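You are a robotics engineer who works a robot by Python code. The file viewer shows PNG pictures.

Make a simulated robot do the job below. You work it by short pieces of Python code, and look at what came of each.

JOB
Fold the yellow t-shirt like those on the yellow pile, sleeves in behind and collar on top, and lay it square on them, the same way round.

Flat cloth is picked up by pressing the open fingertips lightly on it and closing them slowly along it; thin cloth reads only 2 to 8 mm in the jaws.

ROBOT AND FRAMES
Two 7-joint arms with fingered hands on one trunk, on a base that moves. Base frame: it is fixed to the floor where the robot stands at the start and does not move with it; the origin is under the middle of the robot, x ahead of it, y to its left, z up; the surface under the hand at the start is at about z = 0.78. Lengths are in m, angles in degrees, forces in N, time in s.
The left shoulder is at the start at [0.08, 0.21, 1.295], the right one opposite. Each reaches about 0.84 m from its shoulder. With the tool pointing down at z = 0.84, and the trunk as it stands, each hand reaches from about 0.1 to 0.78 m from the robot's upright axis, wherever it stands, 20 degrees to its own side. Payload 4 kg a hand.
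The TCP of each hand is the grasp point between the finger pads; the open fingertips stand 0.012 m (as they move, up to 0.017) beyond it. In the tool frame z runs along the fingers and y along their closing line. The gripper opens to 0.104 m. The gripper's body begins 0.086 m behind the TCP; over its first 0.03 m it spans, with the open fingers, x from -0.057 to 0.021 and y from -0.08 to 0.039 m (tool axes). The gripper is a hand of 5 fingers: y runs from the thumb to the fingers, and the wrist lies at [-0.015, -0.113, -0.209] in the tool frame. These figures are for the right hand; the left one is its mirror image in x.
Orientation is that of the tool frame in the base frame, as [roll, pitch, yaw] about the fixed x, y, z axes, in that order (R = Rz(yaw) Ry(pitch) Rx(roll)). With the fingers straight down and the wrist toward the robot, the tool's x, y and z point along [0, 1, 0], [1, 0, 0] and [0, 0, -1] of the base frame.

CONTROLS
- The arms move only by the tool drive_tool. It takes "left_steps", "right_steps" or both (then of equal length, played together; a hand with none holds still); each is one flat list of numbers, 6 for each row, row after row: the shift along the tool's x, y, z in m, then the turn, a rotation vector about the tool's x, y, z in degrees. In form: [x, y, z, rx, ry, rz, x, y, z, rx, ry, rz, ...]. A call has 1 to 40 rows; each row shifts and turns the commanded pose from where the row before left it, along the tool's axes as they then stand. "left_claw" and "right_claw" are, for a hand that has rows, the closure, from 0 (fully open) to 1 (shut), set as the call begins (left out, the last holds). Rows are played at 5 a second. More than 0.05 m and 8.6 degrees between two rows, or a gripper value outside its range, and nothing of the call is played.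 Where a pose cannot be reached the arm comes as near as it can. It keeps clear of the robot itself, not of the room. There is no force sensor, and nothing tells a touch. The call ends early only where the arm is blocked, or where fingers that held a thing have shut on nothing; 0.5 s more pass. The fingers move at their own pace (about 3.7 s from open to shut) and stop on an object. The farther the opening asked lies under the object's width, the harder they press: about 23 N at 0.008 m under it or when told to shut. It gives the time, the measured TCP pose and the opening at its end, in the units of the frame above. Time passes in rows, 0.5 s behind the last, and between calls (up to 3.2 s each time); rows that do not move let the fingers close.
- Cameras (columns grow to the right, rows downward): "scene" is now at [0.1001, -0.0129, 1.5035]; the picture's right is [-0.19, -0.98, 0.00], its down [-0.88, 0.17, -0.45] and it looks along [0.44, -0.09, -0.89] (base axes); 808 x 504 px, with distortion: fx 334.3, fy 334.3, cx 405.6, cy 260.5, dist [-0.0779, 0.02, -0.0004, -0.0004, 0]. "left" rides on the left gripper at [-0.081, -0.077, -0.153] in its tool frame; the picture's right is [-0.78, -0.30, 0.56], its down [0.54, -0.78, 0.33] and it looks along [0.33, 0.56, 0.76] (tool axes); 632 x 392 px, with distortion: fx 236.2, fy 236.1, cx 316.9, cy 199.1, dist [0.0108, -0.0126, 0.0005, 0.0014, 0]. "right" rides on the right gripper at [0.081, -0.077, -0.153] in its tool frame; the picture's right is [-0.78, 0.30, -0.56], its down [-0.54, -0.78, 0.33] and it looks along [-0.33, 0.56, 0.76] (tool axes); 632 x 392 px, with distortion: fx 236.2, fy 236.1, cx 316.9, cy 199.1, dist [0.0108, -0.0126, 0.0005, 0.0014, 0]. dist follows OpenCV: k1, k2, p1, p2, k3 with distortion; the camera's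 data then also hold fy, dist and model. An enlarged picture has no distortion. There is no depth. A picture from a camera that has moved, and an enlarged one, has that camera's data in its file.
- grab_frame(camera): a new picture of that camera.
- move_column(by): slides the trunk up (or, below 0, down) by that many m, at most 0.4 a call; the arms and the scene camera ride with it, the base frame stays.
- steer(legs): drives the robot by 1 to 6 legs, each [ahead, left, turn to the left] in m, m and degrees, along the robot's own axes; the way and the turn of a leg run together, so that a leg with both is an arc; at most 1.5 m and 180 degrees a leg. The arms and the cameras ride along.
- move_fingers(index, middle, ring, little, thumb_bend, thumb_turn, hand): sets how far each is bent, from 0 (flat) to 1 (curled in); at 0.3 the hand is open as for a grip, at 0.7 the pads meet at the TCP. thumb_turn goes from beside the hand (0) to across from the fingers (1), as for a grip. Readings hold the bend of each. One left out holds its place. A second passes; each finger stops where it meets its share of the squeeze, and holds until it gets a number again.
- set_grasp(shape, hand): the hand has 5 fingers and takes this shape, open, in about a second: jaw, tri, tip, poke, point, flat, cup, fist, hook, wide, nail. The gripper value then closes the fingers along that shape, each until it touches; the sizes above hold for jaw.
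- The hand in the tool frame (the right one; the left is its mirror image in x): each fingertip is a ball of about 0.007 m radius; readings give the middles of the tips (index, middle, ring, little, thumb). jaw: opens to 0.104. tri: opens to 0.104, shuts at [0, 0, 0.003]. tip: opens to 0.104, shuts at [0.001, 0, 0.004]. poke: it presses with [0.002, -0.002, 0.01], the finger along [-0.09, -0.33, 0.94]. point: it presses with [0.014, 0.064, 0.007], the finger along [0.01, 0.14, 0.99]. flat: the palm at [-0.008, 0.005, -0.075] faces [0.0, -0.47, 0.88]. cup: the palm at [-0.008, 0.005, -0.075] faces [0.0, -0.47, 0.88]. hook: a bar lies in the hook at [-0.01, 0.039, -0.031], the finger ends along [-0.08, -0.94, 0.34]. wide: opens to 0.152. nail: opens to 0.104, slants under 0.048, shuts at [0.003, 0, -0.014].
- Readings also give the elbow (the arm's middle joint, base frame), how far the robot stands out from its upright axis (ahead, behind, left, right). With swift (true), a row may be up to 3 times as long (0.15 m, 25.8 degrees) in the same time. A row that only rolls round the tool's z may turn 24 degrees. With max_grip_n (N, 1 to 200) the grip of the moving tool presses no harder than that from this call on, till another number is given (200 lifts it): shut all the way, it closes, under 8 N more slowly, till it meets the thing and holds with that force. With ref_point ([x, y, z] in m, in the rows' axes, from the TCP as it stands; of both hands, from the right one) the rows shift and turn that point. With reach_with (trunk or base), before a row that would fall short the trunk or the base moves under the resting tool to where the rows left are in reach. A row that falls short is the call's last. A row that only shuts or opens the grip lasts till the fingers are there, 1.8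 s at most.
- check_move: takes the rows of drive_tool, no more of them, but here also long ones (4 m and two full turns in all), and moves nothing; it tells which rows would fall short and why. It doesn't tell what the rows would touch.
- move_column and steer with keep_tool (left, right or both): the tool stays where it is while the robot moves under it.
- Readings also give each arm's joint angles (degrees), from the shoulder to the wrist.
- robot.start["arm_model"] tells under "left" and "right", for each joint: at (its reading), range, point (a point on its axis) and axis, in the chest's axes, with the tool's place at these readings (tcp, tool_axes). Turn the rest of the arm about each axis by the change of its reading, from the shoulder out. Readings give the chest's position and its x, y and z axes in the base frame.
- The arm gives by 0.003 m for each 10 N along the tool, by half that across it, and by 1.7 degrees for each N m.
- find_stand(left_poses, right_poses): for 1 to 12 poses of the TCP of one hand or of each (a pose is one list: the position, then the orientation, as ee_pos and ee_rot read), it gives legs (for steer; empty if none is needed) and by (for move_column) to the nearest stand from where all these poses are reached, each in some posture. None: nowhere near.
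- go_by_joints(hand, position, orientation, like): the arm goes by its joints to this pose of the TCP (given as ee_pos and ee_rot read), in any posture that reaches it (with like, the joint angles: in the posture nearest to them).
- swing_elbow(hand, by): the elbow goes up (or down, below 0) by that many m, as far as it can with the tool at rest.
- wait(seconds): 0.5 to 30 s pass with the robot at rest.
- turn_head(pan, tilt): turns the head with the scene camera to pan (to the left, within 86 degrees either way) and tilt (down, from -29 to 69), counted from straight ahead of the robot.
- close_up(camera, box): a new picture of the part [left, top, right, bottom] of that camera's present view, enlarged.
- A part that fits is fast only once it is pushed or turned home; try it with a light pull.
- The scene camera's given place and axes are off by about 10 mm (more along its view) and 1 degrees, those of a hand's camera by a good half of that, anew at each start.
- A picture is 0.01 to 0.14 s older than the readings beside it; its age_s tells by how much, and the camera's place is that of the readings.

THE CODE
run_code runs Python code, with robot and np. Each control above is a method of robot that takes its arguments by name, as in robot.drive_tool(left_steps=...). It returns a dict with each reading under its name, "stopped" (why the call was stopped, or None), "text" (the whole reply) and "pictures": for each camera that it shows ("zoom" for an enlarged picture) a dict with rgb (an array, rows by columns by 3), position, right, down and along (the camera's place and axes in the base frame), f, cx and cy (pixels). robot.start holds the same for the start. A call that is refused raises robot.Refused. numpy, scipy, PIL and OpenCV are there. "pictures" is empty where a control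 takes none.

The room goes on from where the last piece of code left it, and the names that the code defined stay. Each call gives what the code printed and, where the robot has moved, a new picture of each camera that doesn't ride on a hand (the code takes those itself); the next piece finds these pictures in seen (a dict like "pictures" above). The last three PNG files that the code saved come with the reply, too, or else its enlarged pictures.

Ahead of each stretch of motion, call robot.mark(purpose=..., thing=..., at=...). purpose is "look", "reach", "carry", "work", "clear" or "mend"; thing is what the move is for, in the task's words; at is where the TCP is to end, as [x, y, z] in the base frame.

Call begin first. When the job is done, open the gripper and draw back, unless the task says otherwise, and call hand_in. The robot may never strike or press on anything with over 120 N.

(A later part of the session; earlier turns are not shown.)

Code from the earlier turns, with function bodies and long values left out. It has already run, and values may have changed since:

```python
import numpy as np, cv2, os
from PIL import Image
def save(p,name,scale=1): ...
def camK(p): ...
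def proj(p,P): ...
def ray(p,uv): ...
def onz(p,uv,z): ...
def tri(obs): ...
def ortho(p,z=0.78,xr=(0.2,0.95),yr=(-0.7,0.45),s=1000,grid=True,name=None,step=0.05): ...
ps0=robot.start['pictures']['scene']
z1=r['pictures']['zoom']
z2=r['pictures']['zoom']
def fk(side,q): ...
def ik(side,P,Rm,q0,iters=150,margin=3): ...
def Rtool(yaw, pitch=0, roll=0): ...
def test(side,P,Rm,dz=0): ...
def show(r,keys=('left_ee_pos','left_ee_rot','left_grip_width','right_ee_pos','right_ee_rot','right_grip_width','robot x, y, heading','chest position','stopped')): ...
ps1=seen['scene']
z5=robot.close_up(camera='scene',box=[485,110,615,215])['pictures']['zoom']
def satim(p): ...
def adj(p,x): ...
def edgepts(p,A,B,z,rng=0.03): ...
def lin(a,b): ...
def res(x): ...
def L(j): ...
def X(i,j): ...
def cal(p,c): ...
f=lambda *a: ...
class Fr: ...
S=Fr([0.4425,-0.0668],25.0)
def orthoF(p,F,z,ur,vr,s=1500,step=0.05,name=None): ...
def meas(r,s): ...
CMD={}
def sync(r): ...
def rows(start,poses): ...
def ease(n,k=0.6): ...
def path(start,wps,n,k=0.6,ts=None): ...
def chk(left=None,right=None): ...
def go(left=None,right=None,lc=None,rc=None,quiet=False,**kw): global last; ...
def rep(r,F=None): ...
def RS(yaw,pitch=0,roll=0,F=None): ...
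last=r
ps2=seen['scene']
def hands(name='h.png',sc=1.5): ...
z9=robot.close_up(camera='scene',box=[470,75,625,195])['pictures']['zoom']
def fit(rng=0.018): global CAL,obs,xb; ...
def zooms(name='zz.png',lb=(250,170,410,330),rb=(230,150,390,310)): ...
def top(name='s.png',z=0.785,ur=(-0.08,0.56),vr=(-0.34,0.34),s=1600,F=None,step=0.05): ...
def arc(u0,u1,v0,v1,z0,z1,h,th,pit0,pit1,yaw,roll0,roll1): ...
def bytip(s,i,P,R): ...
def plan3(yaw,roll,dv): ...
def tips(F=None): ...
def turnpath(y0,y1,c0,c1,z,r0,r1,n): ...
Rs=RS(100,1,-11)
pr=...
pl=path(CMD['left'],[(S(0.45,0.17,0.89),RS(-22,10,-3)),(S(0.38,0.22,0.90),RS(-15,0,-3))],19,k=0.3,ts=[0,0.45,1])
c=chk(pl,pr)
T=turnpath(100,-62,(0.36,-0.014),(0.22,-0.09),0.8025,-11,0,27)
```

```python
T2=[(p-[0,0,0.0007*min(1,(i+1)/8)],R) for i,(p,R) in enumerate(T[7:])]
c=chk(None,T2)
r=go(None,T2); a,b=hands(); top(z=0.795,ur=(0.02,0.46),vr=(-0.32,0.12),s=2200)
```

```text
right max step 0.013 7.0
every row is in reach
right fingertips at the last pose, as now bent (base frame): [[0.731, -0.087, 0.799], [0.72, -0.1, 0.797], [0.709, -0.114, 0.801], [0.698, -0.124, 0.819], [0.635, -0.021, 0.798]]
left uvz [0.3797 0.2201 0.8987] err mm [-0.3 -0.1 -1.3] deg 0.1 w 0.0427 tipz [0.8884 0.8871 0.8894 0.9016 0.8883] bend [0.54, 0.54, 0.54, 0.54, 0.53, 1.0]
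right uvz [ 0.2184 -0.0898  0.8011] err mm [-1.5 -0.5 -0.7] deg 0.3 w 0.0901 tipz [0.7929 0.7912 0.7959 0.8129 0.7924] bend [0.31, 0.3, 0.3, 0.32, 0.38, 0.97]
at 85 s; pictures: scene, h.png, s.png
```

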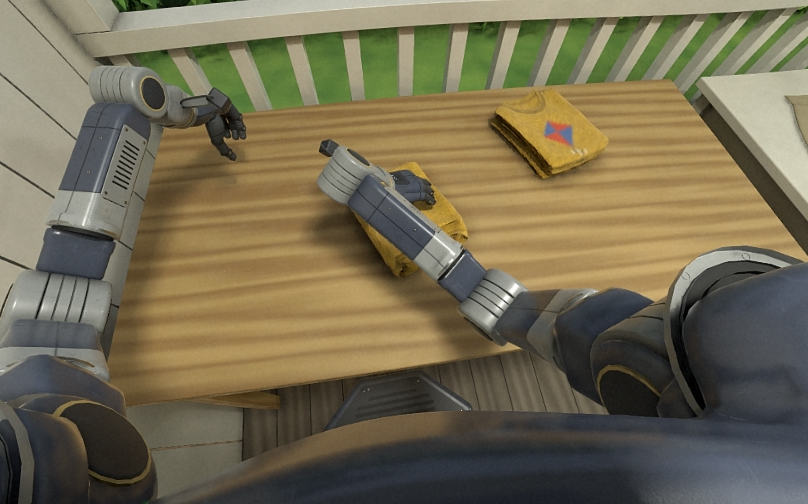

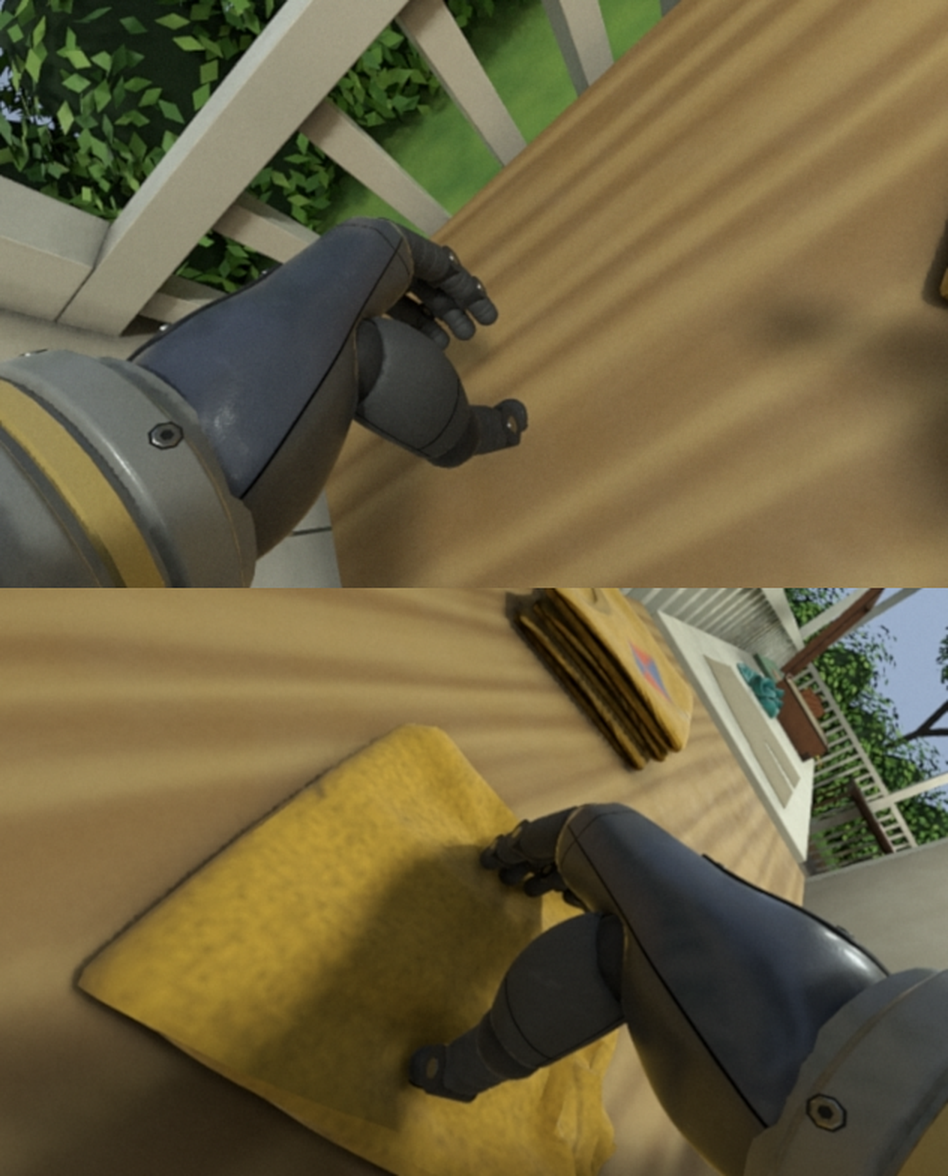

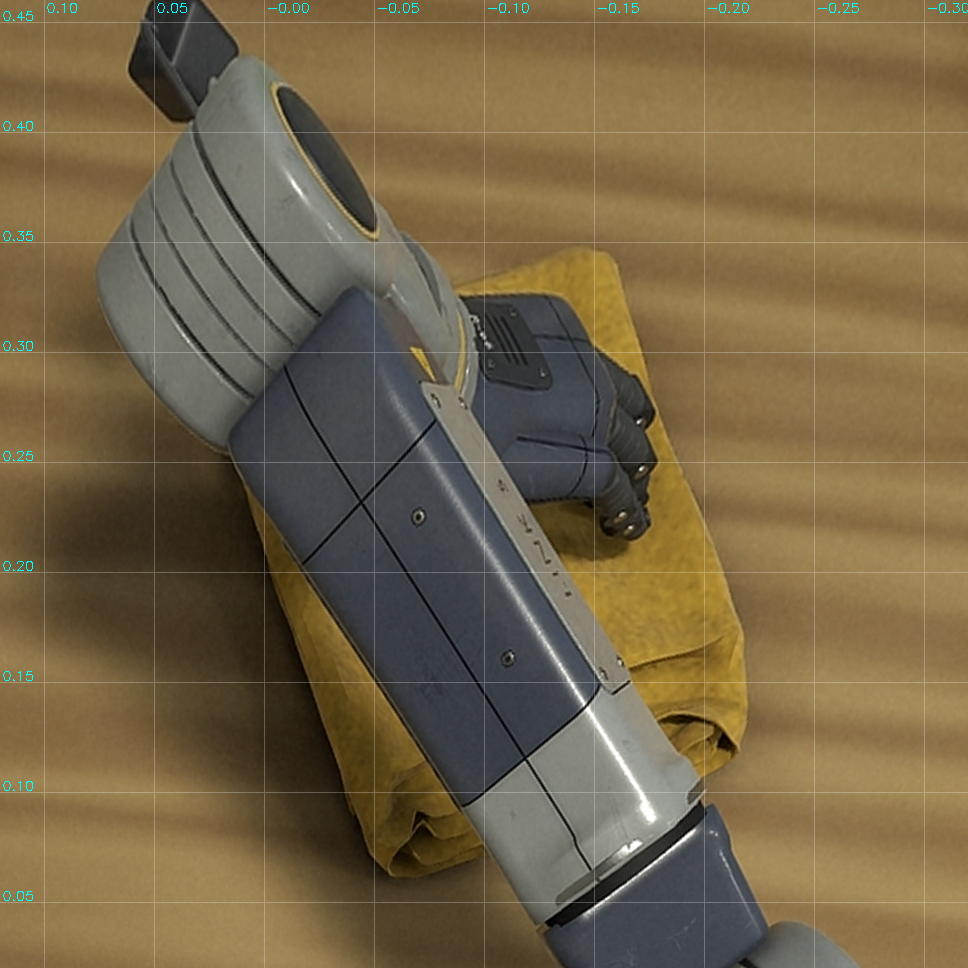

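```python
bb=cal(b,'right')
Cn=onz(bb,[(80/1.5,(985-588)/1.5),(425/1.5,(725-588)/1.5),(250/1.5,(830-588)/1.5)],0.794); print(S.inv(Cn).round(3))
d=Cn[0,:2]-Cn[1,:2]; ang=np.degrees(np.arctan2(d[1],d[0]))-90; print(ang,np.linalg.norm(d))
Q=Fr(S(0.3235,-0.064,0)[:2],41.5)
print(Q.inv(Cn).round(3))
Lh=(Q(-0.012,0.063,0.835),RS(-25,-9,-9,Q)); Rh=(Q(-0.012,-0.063,0.835),RS(25,-9,9,Q))
p0,R0=CMD['right']
pr=path(CMD['right'],[(p0+[0,0,0.04],R0),(Q(-0.05,-0.07,0.87),RS(-15,-4,5,Q)),(Q(-0.014,-0.066,0.85),RS(20,-9,9,Q)),Rh],20,k=0.3,ts=[0,0.16,0.55,0.87,1])
pl=path(CMD['left'],[(Q(0.03,0.2,0.89),RS(-28,-3,-5,Q)),(Q(-0.008,0.085,0.855),RS(-25,-9,-9,Q)),Lh],20,k=0.3,ts=[0,0.5,0.86,1])
robot.mark(purpose='reach',thing='fold of the folded yellow t-shirt',at=list(Rh[0]))
c=chk(pl,pr)
```

```text
[[ 0.286  0.029  0.794]
 [ 0.344 -0.163  0.794]
 [ 0.314 -0.037  0.794]]
41.77486246300077 0.20102846032488053
[[-0.01   0.1    0.794]
 [-0.009 -0.101  0.794]
 [-0.001  0.029  0.794]]
left max step 0.022 1.3
right max step 0.019 9.4
every row is in reach
left fingertips at the last pose, as now bent (base frame): [[0.739, 0.054, 0.826], [0.734, 0.069, 0.824], [0.73, 0.085, 0.825], [0.729, 0.103, 0.834], [0.684, 0.042, 0.835]]
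right fingertips at the last pose, as now bent (base frame): [[0.812, 0.013, 0.823], [0.827, 0.005, 0.818], [0.843, -0.002, 0.819], [0.859, -0.009, 0.835], [0.772, -0.094, 0.841]]
at 85 s; pictures: scene
```

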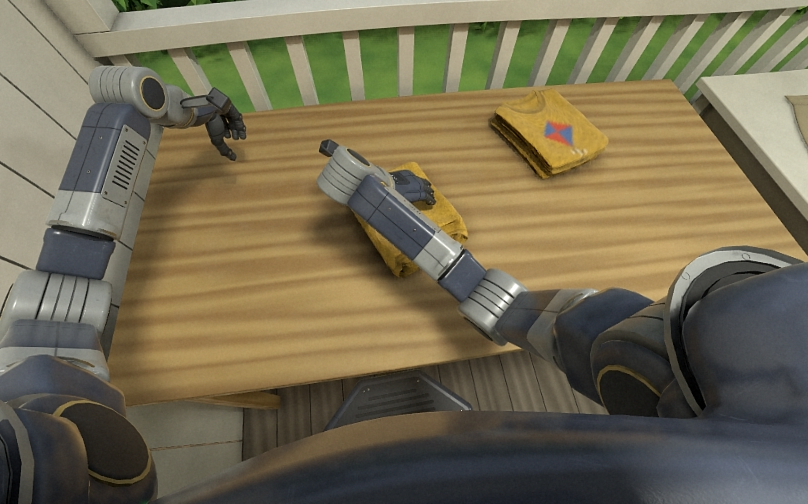

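```python
up=[(p0+[0,0,0.016],R0),(p0+[0,0,0.033],R0)]
pr=up+path(up[-1],[(Q(-0.06,-0.06,0.865),RS(-25,-4,5,Q)),(Q(-0.014,-0.066,0.85),RS(18,-9,9,Q)),Rh],19,k=0.2,ts=[0,0.48,0.86,1])
pl=path(CMD['left'],[(Q(0.03,0.2,0.89),RS(-28,-3,-5,Q)),(Q(-0.008,0.085,0.855),RS(-25,-9,-9,Q)),Lh],21,k=0.3,ts=[0,0.55,0.87,1])
c=chk(pl,pr)
r=go(pl,pr,lc=0.6,rc=0.6); tips(Q); a,b=hands()
A=orthoF(cal(a,'left'),Q,0.792,(-0.14,0.06),(-0.13,0.13),s=2500,step=0.02); B=orthoF(cal(b,'right'),Q,0.792,(-0.14,0.06),(-0.13,0.13),s=2500,step=0.02)
Image.fromarray(np.hstack([A,B])).save('p.png')
top(z=0.792,ur=(-0.3,0.08),vr=(-0.2,0.2),s=2200,F=Q)
```

```text
left max step 0.024 1.3
right max step 0.017 6.5
every row is in reach
left fingertips at the last pose, as now bent (base frame): [[0.739, 0.054, 0.826], [0.735, 0.069, 0.824], [0.73, 0.086, 0.825], [0.729, 0.103, 0.834], [0.684, 0.043, 0.836]]
right fingertips at the last pose, as now bent (base frame): [[0.812, 0.012, 0.823], [0.827, 0.005, 0.818], [0.843, -0.002, 0.819], [0.859, -0.009, 0.835], [0.772, -0.094, 0.841]]
left uvz [ 0.294  -0.0077  0.8341] err mm [ 0.2 -0.6 -0.9] deg 0.1 w 0.0427 tipz [0.8201 0.8171 0.8175 0.8274 0.8283] bend [0.54, 0.54, 0.54, 0.54, 0.53, 1.0]
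right uvz [ 0.3294 -0.1276  0.8326] err mm [-0.5  0.  -2.4] deg 0.3 w 0.0408 tipz [0.8187 0.8158 0.8167 0.8256 0.8274] bend [0.54, 0.54, 0.54, 0.54, 0.54, 1.0]
left [[0.01, 0.046, 0.827], [0.016, 0.06, 0.824], [0.025, 0.076, 0.824], [0.036, 0.09, 0.834], [-0.039, 0.075, 0.835]]
right [[0.008, -0.046, 0.826], [0.016, -0.06, 0.823], [0.024, -0.076, 0.824], [0.035, -0.09, 0.833], [-0.039, -0.075, 0.834]]
at 92 s; pictures: scene, h.png, p.png, s.png
```

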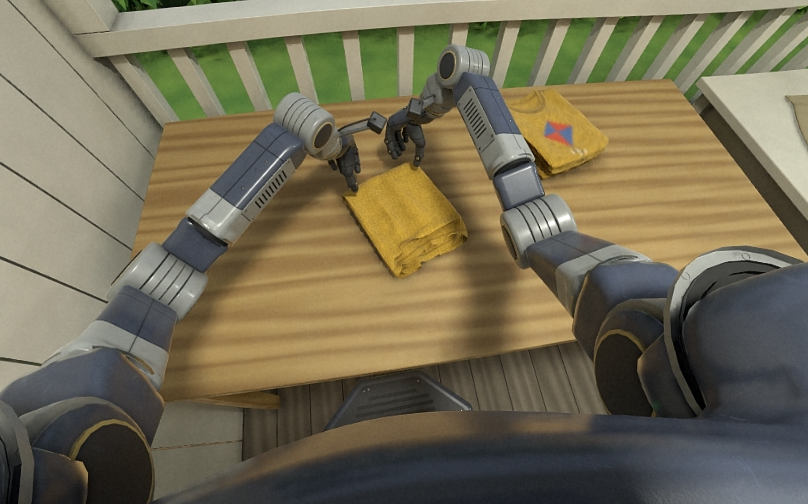

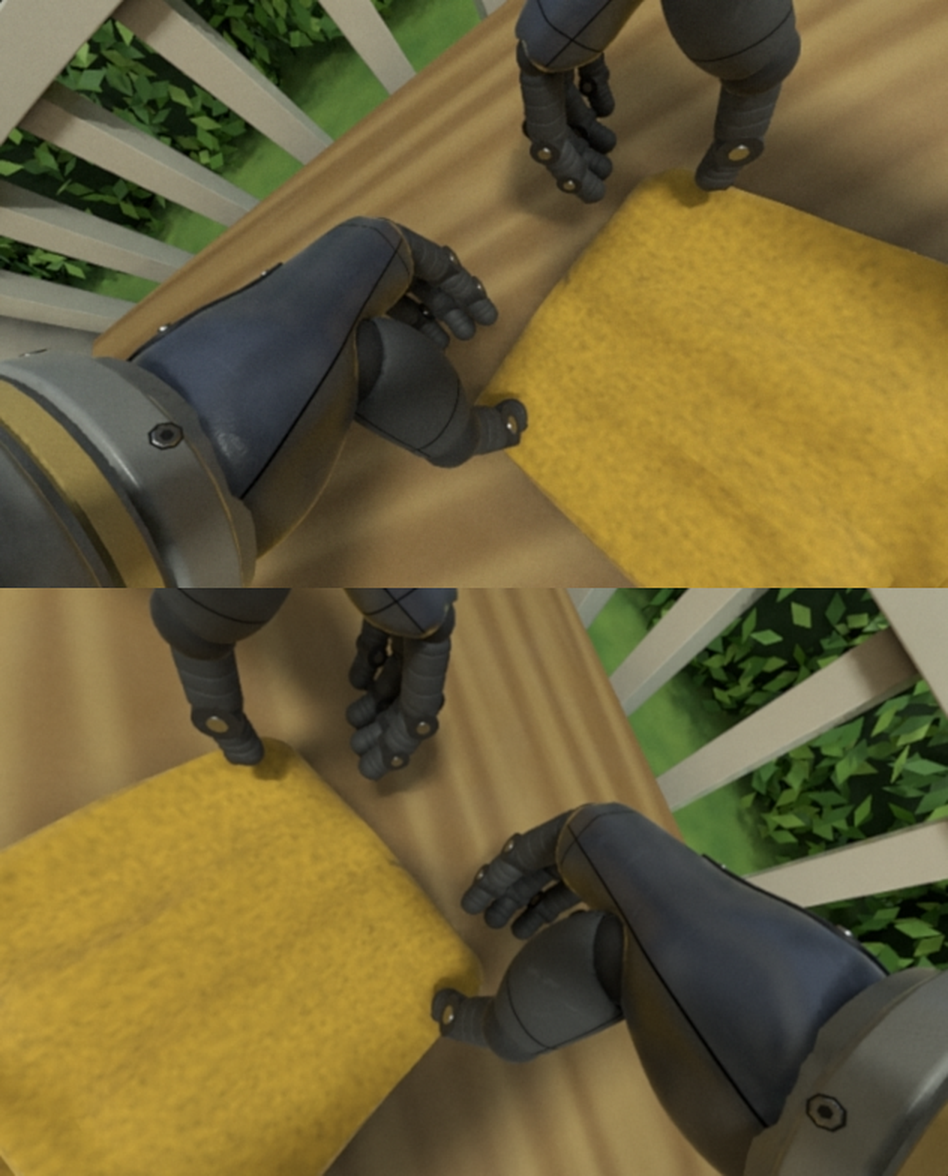

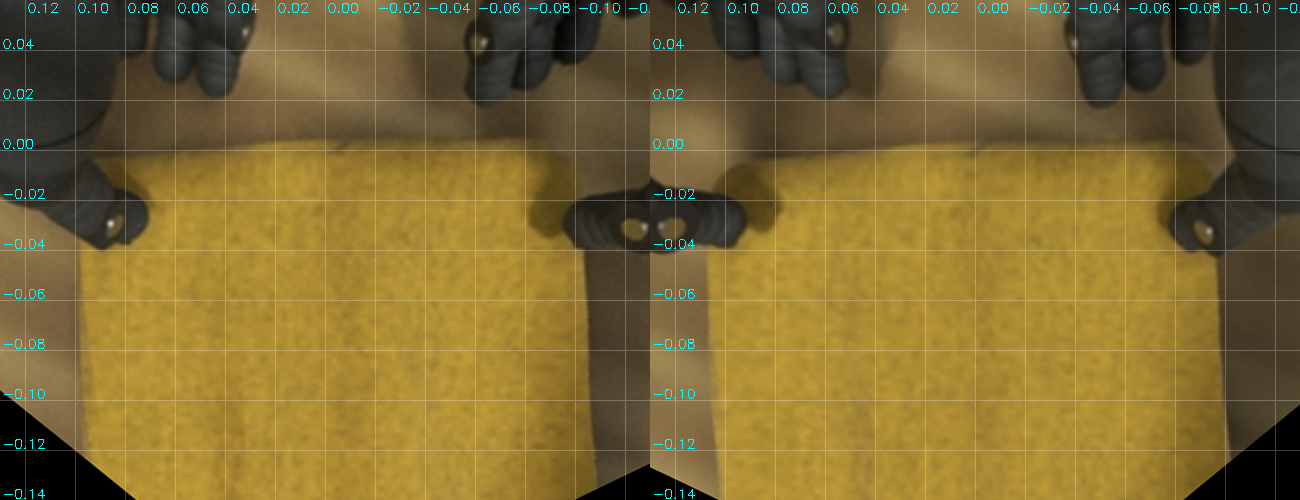

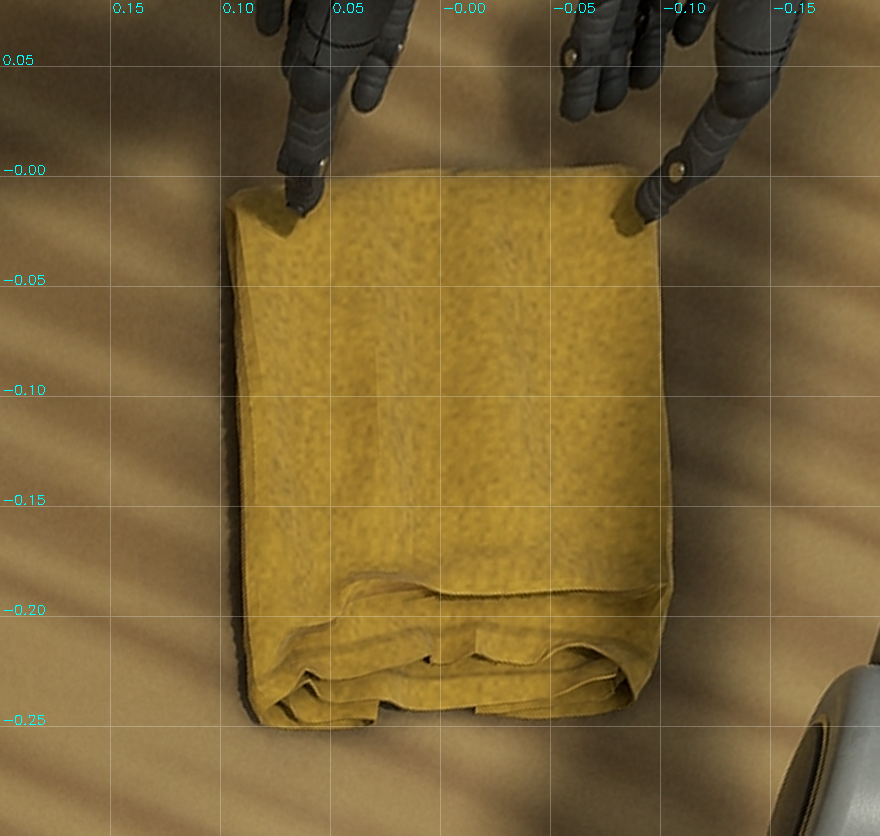

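```python
zc_=robot.close_up(camera='scene',box=[370,205,480,285])['pictures']['zoom']; save(zc_,'zc.png',1.6)
```

```text
at 92 s; pictures: zc.png
```

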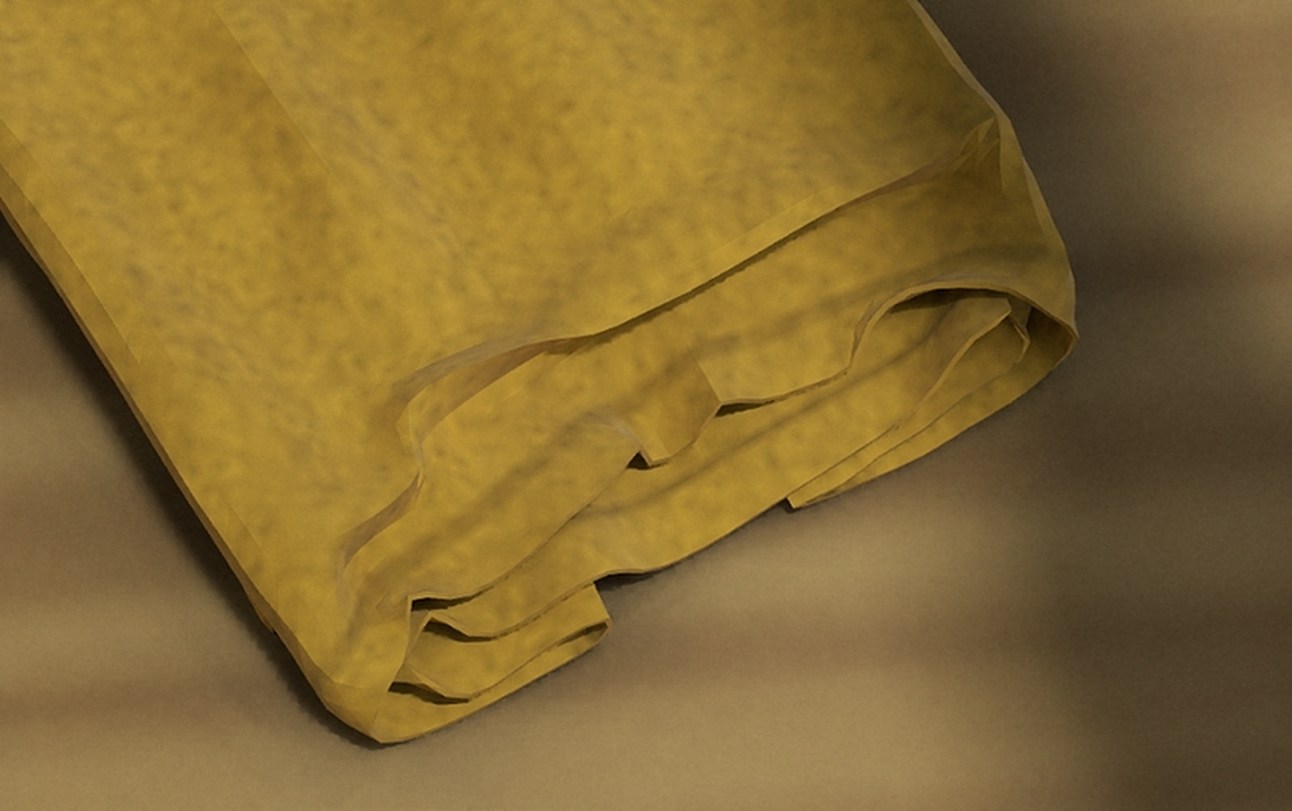

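```python
Lg=(Q(-0.014,0.063,0.796),RS(-23,-6,-8,Q)); Rg=(Q(-0.009,-0.065,0.7975),RS(23,-6,8,Q))
r=go(path(CMD['left'],[Lg],6,k=1),path(CMD['right'],[Rg],6,k=1)); tips(Q)
zooms(lb=(250,60,500,330),rb=(130,60,380,330))
```

```text
left uvz [ 0.2921 -0.0079  0.7966] err mm [ 0.1 -0.3  0.6] deg 0.2 w 0.0429 tipz [0.7839 0.7811 0.7818 0.7923 0.7893] bend [0.54, 0.54, 0.54, 0.54, 0.52, 1.0]
right uvz [ 0.3329 -0.1289  0.7966] err mm [-0.4 -0.2 -0.9] deg 0.3 w 0.0413 tipz [0.7839 0.7823 0.7826 0.7921 0.7898] bend [0.54, 0.54, 0.54, 0.54, 0.54, 1.0]
left [[0.009, 0.046, 0.791], [0.015, 0.062, 0.788], [0.023, 0.077, 0.789], [0.033, 0.091, 0.799], [-0.041, 0.074, 0.796]]
right [[0.012, -0.048, 0.791], [0.018, -0.064, 0.789], [0.027, -0.079, 0.79], [0.037, -0.094, 0.799], [-0.037, -0.076, 0.797]]
at 94 s; pictures: scene, zz.png
```

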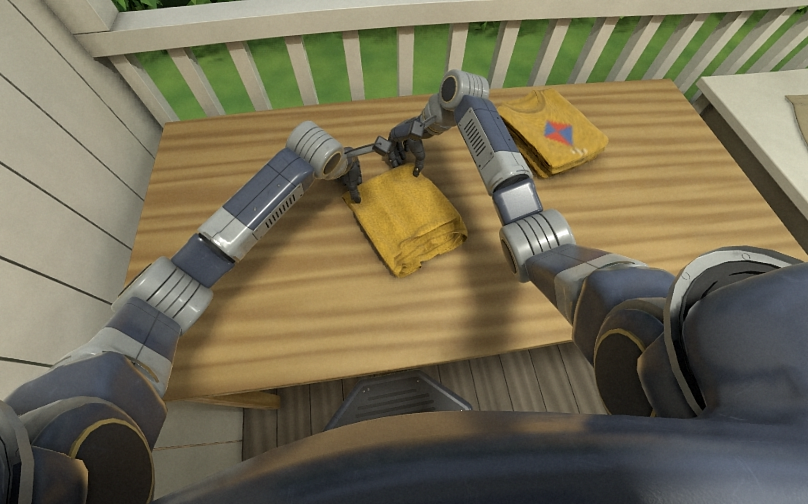

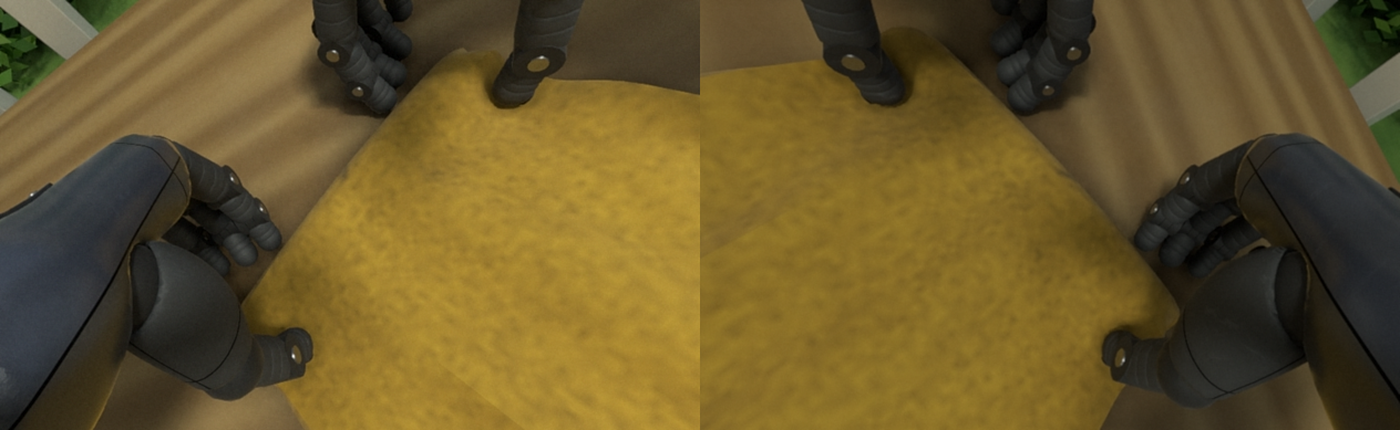

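```python
Le=(Q(-0.029,0.069,0.7962),RS(-22,-14,-9,Q)); Re=(Q(-0.025,-0.071,0.7975),RS(22,-14,9,Q))
pl=path(CMD['left'],[Le],6,k=0); pr=path(CMD['right'],[Re],6,k=0); pr+= [pr[-1]]*3; pl+=[pl[-1]]*3
robot.mark(purpose='work',thing='pinch the fold of the folded yellow t-shirt',at=list(Re[0]))
c=chk(pl,pr)
r=go(pl,pr,lc=1,rc=1); tips(Q)
zooms(lb=(250,60,500,330),rb=(130,60,380,330)); top(z=0.792,ur=(-0.3,0.08),vr=(-0.2,0.2),s=2200,F=Q)
```

```text
left max step 0.003 1.4
right max step 0.003 1.4
every row is in reach
left fingertips at the last pose, as now bent (base frame): [[0.722, 0.048, 0.785], [0.716, 0.063, 0.783], [0.71, 0.079, 0.784], [0.71, 0.097, 0.792], [0.668, 0.034, 0.798]]
right fingertips at the last pose, as now bent (base frame): [[0.796, -0.032, 0.786], [0.811, -0.04, 0.783], [0.827, -0.046, 0.784], [0.844, -0.05, 0.793], [0.777, -0.084, 0.8]]
left uvz [ 0.2766 -0.0072  0.7971] err mm [ 0.9 -0.8  0.9] deg 0.4 w 0.0 tipz [0.7858 0.7825 0.7839 0.7943 0.7903] bend [0.69, 0.71, 0.71, 0.72, 0.69, 1.0]
right uvz [ 0.319  -0.1386  0.7965] err mm [-0.9  0.2 -1. ] deg 0.3 w 0.0 tipz [0.7844 0.7815 0.7853 0.7942 0.7897] bend [0.68, 0.7, 0.72, 0.72, 0.68, 1.0]
left [[-0.029, 0.06, 0.793], [-0.023, 0.077, 0.789], [-0.02, 0.094, 0.791], [-0.01, 0.108, 0.801], [-0.045, 0.073, 0.797]]
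right [[-0.024, -0.061, 0.791], [-0.018, -0.078, 0.789], [-0.017, -0.096, 0.792], [-0.006, -0.11, 0.801], [-0.038, -0.073, 0.797]]
at 98 s; pictures: scene, zz.png, s.png
```

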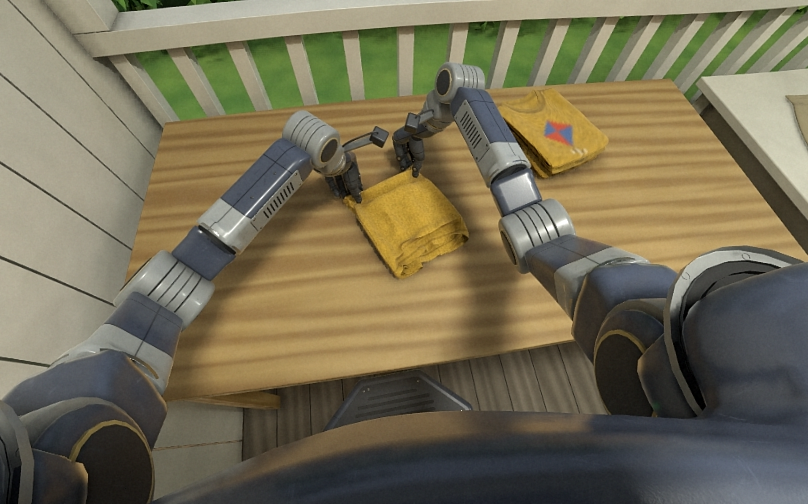

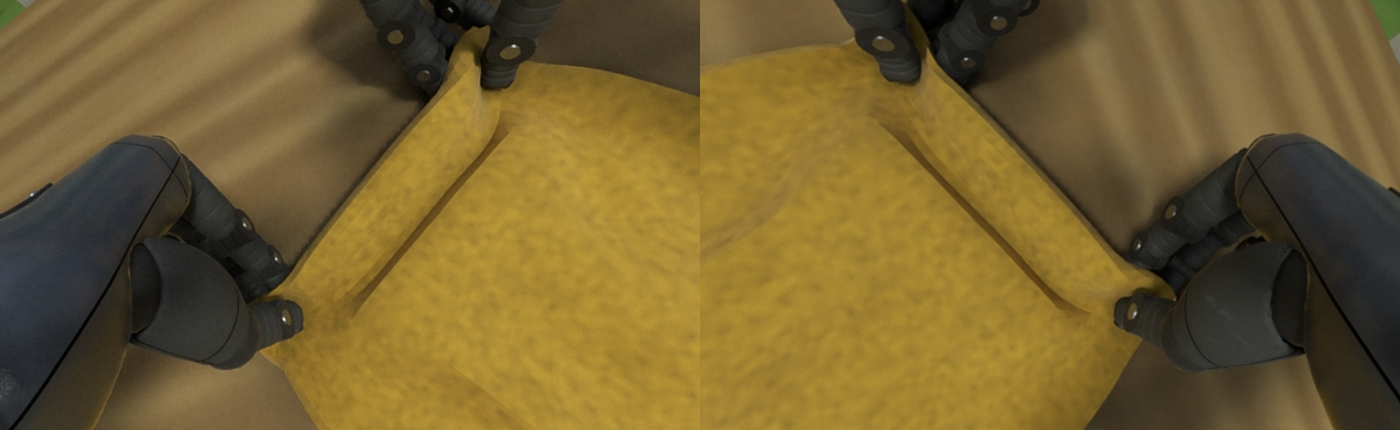

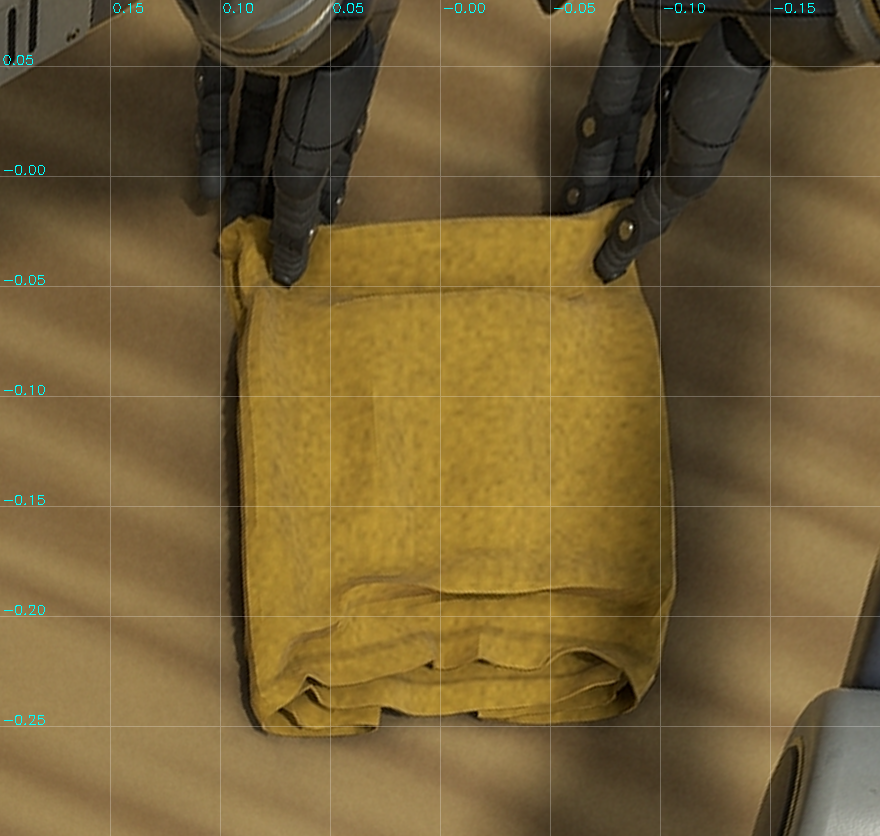

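```python
a1,a5,a9,a2=cal(z1,'scene'),cal(z5,'scene'),cal(z9,'scene'),cal(z2,'right')
pts={'collarR':[(a1,f(378,215)),(a5,f(386,131)),(a2,f(487,189)),(a9,f(513,113))],
'shR':[(a1,f(487,168)),(a5,f(503,119)),(a2,f(568,235)),(a9,f(628,100))],
'kite':[(a1,f(537,388)),(a5,f(460,343)),(a2,f(511,383)),(a9,f(594,303))],
'collarL':[(a1,f(213,348)),(a2,f(340,153)),(a9,f(319,188))],
'shL':[(a1,f(195,425)),(a2,f(290,185)),(a9,f(273,247))],
'nearL':[(a5,f(472,648)),(a9,f(617,588))],'nearR':[(a5,f(846,455)),(a9,f(974,412))],'kitebot':[(a5,f(610,505)),(a9,f(748,455))]}
for k,o in pts.items():
    X_,e=tri(o); print(k,X_.round(3),np.round(e,4))
PF=Fr([0.975,-0.362],42.3)
orthoF(a9,PF,0.84,(-0.17,0.17),(-0.17,0.17),s=2800,step=0.02,name='p.png')
```

```text
collarR [ 1.101 -0.324  0.835] [0.002  0.001  0.0008 0.001 ]
shR [ 1.106 -0.369  0.845] [0.0011 0.0013 0.0005 0.0009]
kite [ 0.985 -0.358  0.839] [0.0012 0.0005 0.0015 0.0003]
collarL [ 1.031 -0.245  0.837] [0.0009 0.0007 0.0004]
shL [ 0.995 -0.23   0.833] [0.0011 0.0005 0.0012]
nearL [ 0.844 -0.373  0.83 ] [0.0005 0.0005]
nearR [ 0.977 -0.516  0.823] [0.0003 0.0003]
kitebot [ 0.923 -0.422  0.831] [0.0005 0.0005]
at 98 s; pictures: p.png
```

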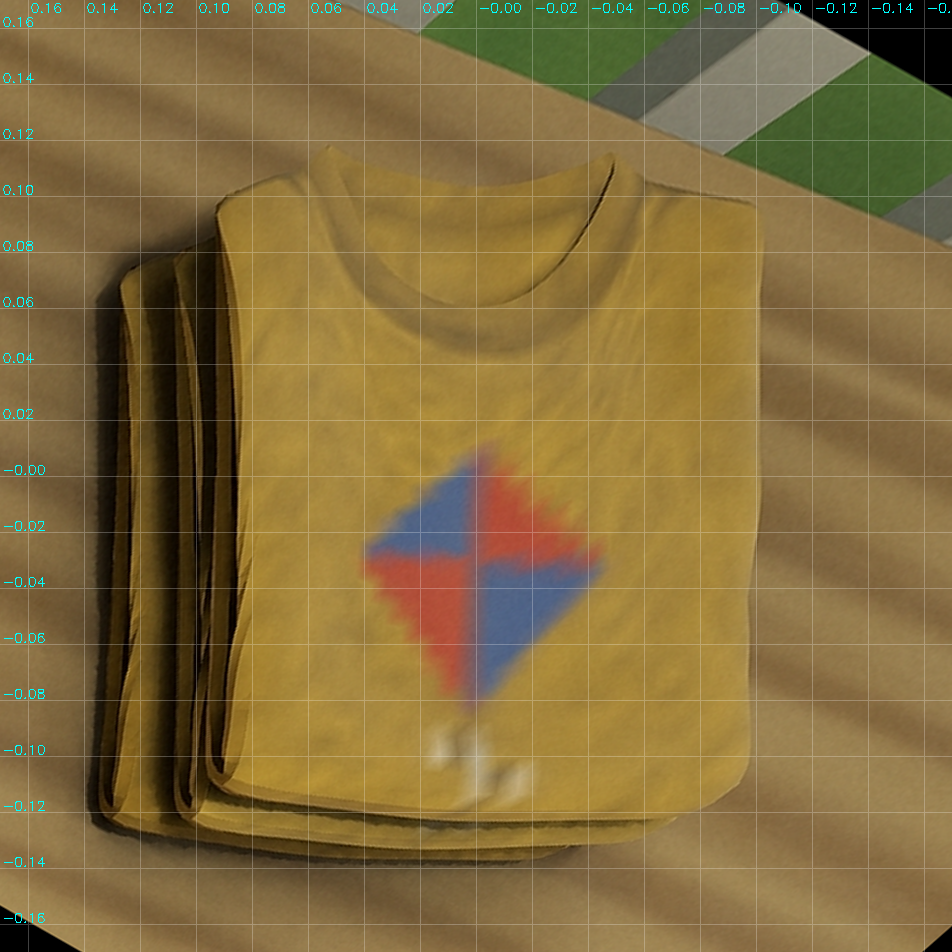

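```python
PF=Fr([0.982,-0.368],41.6)
def pair(F,u,v,z,pitch,yaw=22,roll=9,half=0.070,du=0.0,dyaw=0):
    G=Fr(F(u,v,0)[:2],F.a+dyaw)
    return (G(-du,half,z),RS(-yaw,pitch,-roll,G)),(G(du,-half,z),RS(yaw,pitch,roll,G))
W=[pair(Q,-0.05,0,0.87,-12,du=0.002),pair(Q,-0.075,0,0.97,-2,du=0.002,dyaw=-3),pair(Q,-0.06,-0.01,1.07,10,du=0.002,dyaw=-8)]
pl=path(CMD['left'],[w[0] for w in W],16,k=0.6); pr=path(CMD['right'],[w[1] for w in W],16,k=0.6)
robot.mark(purpose='carry',thing='folded yellow t-shirt to the yellow pile',at=list(PF(-0.095,-0.07,0.865)))
c=chk(pl,pr)
if 'every row is in reach' in c['text']:
    r=go(pl,pr); a,b=hands()
    zc_=robot.close_up(camera='scene',box=[270,20,500,230])['pictures']['zoom']; save(zc_,'zc.png',1.6)
```

```text
left max step 0.022 2.5
right max step 0.022 2.5
every row is in reach
left fingertips at the last pose, as now bent (base frame): [[0.691, 0.017, 1.066], [0.687, 0.034, 1.063], [0.68, 0.05, 1.064], [0.676, 0.066, 1.074], [0.673, 0.019, 1.063]]
right fingertips at the last pose, as now bent (base frame): [[0.762, -0.082, 1.066], [0.778, -0.093, 1.062], [0.788, -0.108, 1.063], [0.8, -0.118, 1.073], [0.757, -0.101, 1.062]]
left uvz [ 0.2573 -0.0228  1.0698] err mm [ 1.2 -0.6 -0.2] deg 0.3 w 0.0 tipz [1.0597 1.0568 1.0577 1.0679 1.0572] bend [0.67, 0.7, 0.71, 0.72, 0.69, 1.0]
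right uvz [ 0.2804 -0.1597  1.0678] err mm [-0.6 -0.5 -2.2] deg 0.2 w 0.0 tipz [1.0569 1.0557 1.0553 1.0664 1.0561] bend [0.66, 0.69, 0.72, 0.72, 0.69, 1.0]
at 103 s; pictures: scene, h.png, zc.png
```

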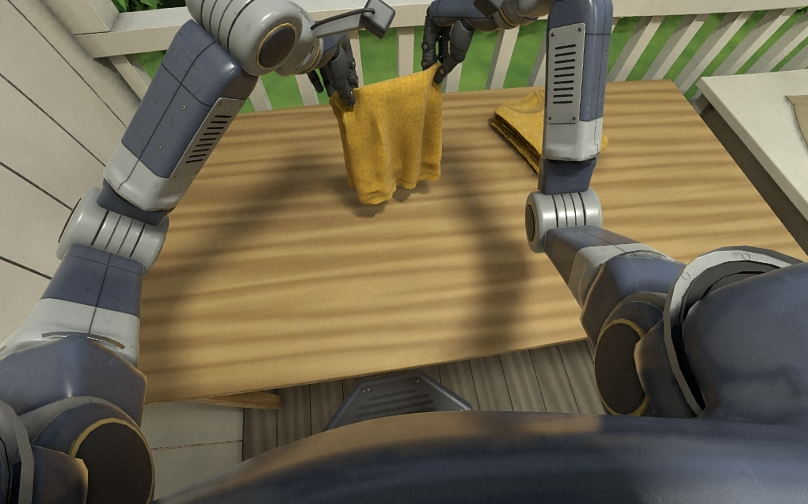

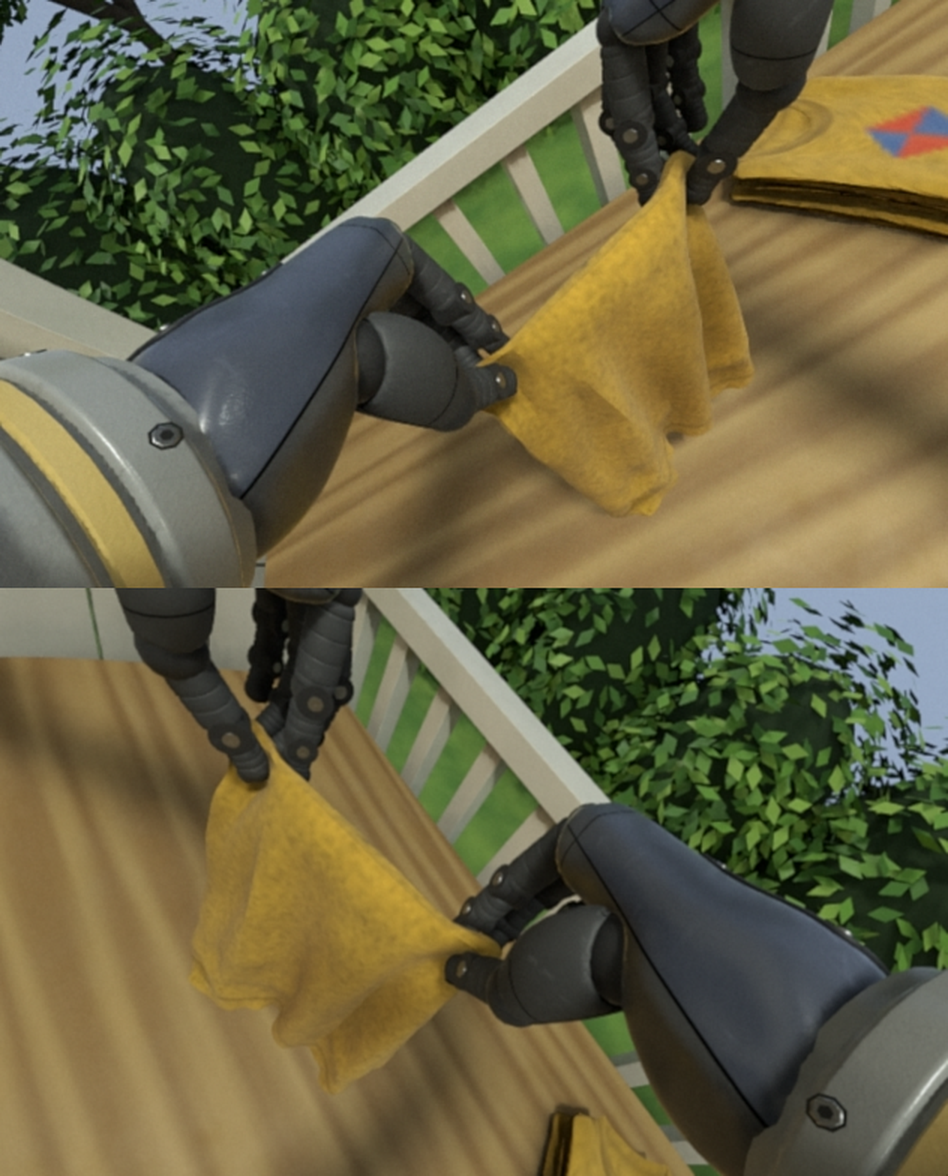

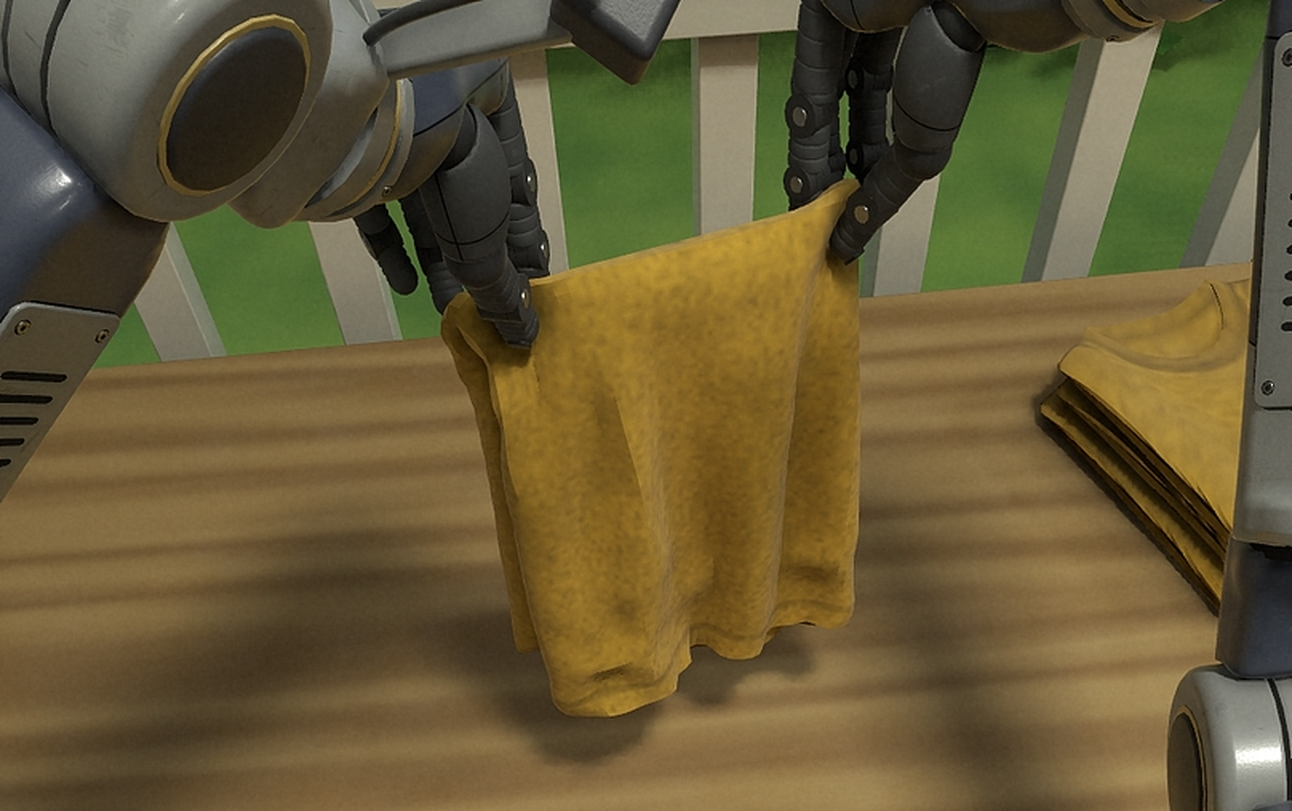

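```python
print(tri([(cal(zc_,'scene'),(600/1.6,716/1.6)),(cal(a,'left'),(645/1.5,515/1.5)),(cal(b,'right'),(205/1.5,(995-588)/1.5))]))
print(tri([(cal(zc_,'scene'),(848/1.6,624/1.6)),(cal(a,'left'),(750/1.5,385/1.5)),(cal(b,'right'),(332/1.5,(1092-588)/1.5))]))
TF=Fr([0,0],20.7)
# lower front edge of top rail
for p,uv in ((ps0,[(300,54),(200,92)]),(ps1,[(400,73),(300,79)]),(ps2,[(300,43),(450,37)])):
    for z in (0.85,0.95,1.05): print(z,TF.inv(onz(cal(p,'scene'),uv,z))[:,0].round(3),end=' ')
    print()
print(TF.inv(onz(cal(ps2,'scene'),[(165,122),(672,80),(103,405),(550,345)],0.781)).round(3))
print(TF.inv(np.array([0.376,-0.713,0])), TF.inv(np.array([0.179,-0.1766,0])),TF.inv(np.array([0.723,-0.947,0])))
```

```text
(array([ 0.64619516, -0.01316191,  0.83824785]), [np.float64(0.007338044322040488), np.float64(0.005031891511778605), np.float64(0.01046810840912866)])
(array([ 0.73477079, -0.12799608,  0.84664489]), [np.float64(0.002855088051867285), np.float64(0.004100573636865138), np.float64(0.0016717455234197174)])
0.85 [1.196 1.186] 0.95 [1.029 1.02 ] 1.05 [0.862 0.855] 
0.85 [1.18  1.198] 0.95 [1.032 1.048] 1.05 [0.885 0.898] 
0.85 [1.182 1.151] 0.95 [1.001 0.976] 1.05 [0.821 0.802] 
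[[ 1.004  0.291  0.781]
 [ 0.992 -1.196  0.781]
 [ 0.293  0.28   0.781]
 [ 0.285 -0.53   0.781]]
[ 0.09969939 -0.79987814  0.        ] [ 0.10502082 -0.22847141  0.        ] [ 0.34158536 -1.14142781  0.        ]
at 103 s; pictures: none, as the robot has not moved
```

```python
x,y,h=last['robot x, y, heading']; RF=Fr([x,y],h)
W=[pair(RF,0.66,-0.10,1.115,22,dyaw=6,du=0.002),pair(RF,0.80,-0.093,1.125,35,yaw=18,roll=8,dyaw=3.6,du=0.002)]
pl=path(CMD['left'],[w[0] for w in W],14,k=0.9); pr=path(CMD['right'],[w[1] for w in W],14,k=0.9)
c=chk(pl,pr)
if 'every row is in reach' in c['text']:
    r=go(pl,pr)
    base0=np.array(last['robot x, y, heading']); ch0=(np.array(last['chest position']),np.array(last['chest axes']).T)
    r=robot.steer(legs=[[-0.103,-0.561,15.0]]); last=r; show(r)
    ch1=(np.array(last['chest position']),np.array(last['chest axes']).T)
    dR=ch1[1]@ch0[1].T; u_,_,vt_=np.linalg.svd(dR); dR=u_@vt_
    for s in CMD: CMD[s]=(ch1[0]+dR@(CMD[s][0]-ch0[0]),dR@CMD[s][1])
    rep(r,PF); a,b=hands()
    zP=top(z=0.836,ur=(-0.17,0.2),vr=(-0.17,0.17),s=2600,F=PF,step=0.02)
```

```text
left max step 0.026 2.7
right max step 0.025 2.8
every row is in reach
left fingertips at the last pose, as now bent (base frame): [[0.925, 0.109, 1.123], [0.922, 0.129, 1.12], [0.917, 0.143, 1.12], [0.909, 0.159, 1.129], [0.911, 0.113, 1.114]]
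right fingertips at the last pose, as now bent (base frame): [[0.986, 0.002, 1.123], [0.999, -0.011, 1.121], [1.005, -0.027, 1.119], [1.013, -0.042, 1.128], [0.979, -0.014, 1.115]]
left uvz [ 0.5081 -0.0364  1.1233] err mm [ 0.8  0.2 -1.7] deg 0.2 w 0.0 tipz [1.117  1.1134 1.113  1.1218 1.1068] bend [0.67, 0.7, 0.71, 0.72, 0.69, 1.0]
right uvz [ 0.5163 -0.1767  1.1229] err mm [ 0.8 -0.3 -2.1] deg 0.3 w 0.0 tipz [1.1158 1.114  1.1117 1.1217 1.1079] bend [0.65, 0.68, 0.71, 0.72, 0.7, 1.0]
left_ee_pos [1.0244, -0.2612, 1.123] | left_ee_rot [144.9, 6.6, 108.1] | left_grip_width 0.0 | right_ee_pos [1.1186, -0.3654, 1.1222] | right_ee_rot [144.9, -6.6, 153.1] | right_grip_width 0.0 | robot x, y, heading [0.3776, -0.725, 36.9] | chest position [0.3796, -0.7222, 1.1764] | stopped None
left uvz [0.1026 0.0517 1.123 ] err mm [ 0.6  0.7 -1.9] deg 0.2 w 0.0 tipz [1.1167 1.1131 1.1127 1.1215 1.1065] bend [0.67, 0.7, 0.71, 0.72, 0.69, 1.0]
right uvz [ 0.1039 -0.0887  1.1222] err mm [ 0.3 -0.1 -2.8] deg 0.3 w 0.0 tipz [1.1165 1.1134 1.1111 1.1212 1.1072] bend [0.65, 0.68, 0.71, 0.72, 0.7, 1.0]
at 111 s; pictures: scene, h.png, s.png
```

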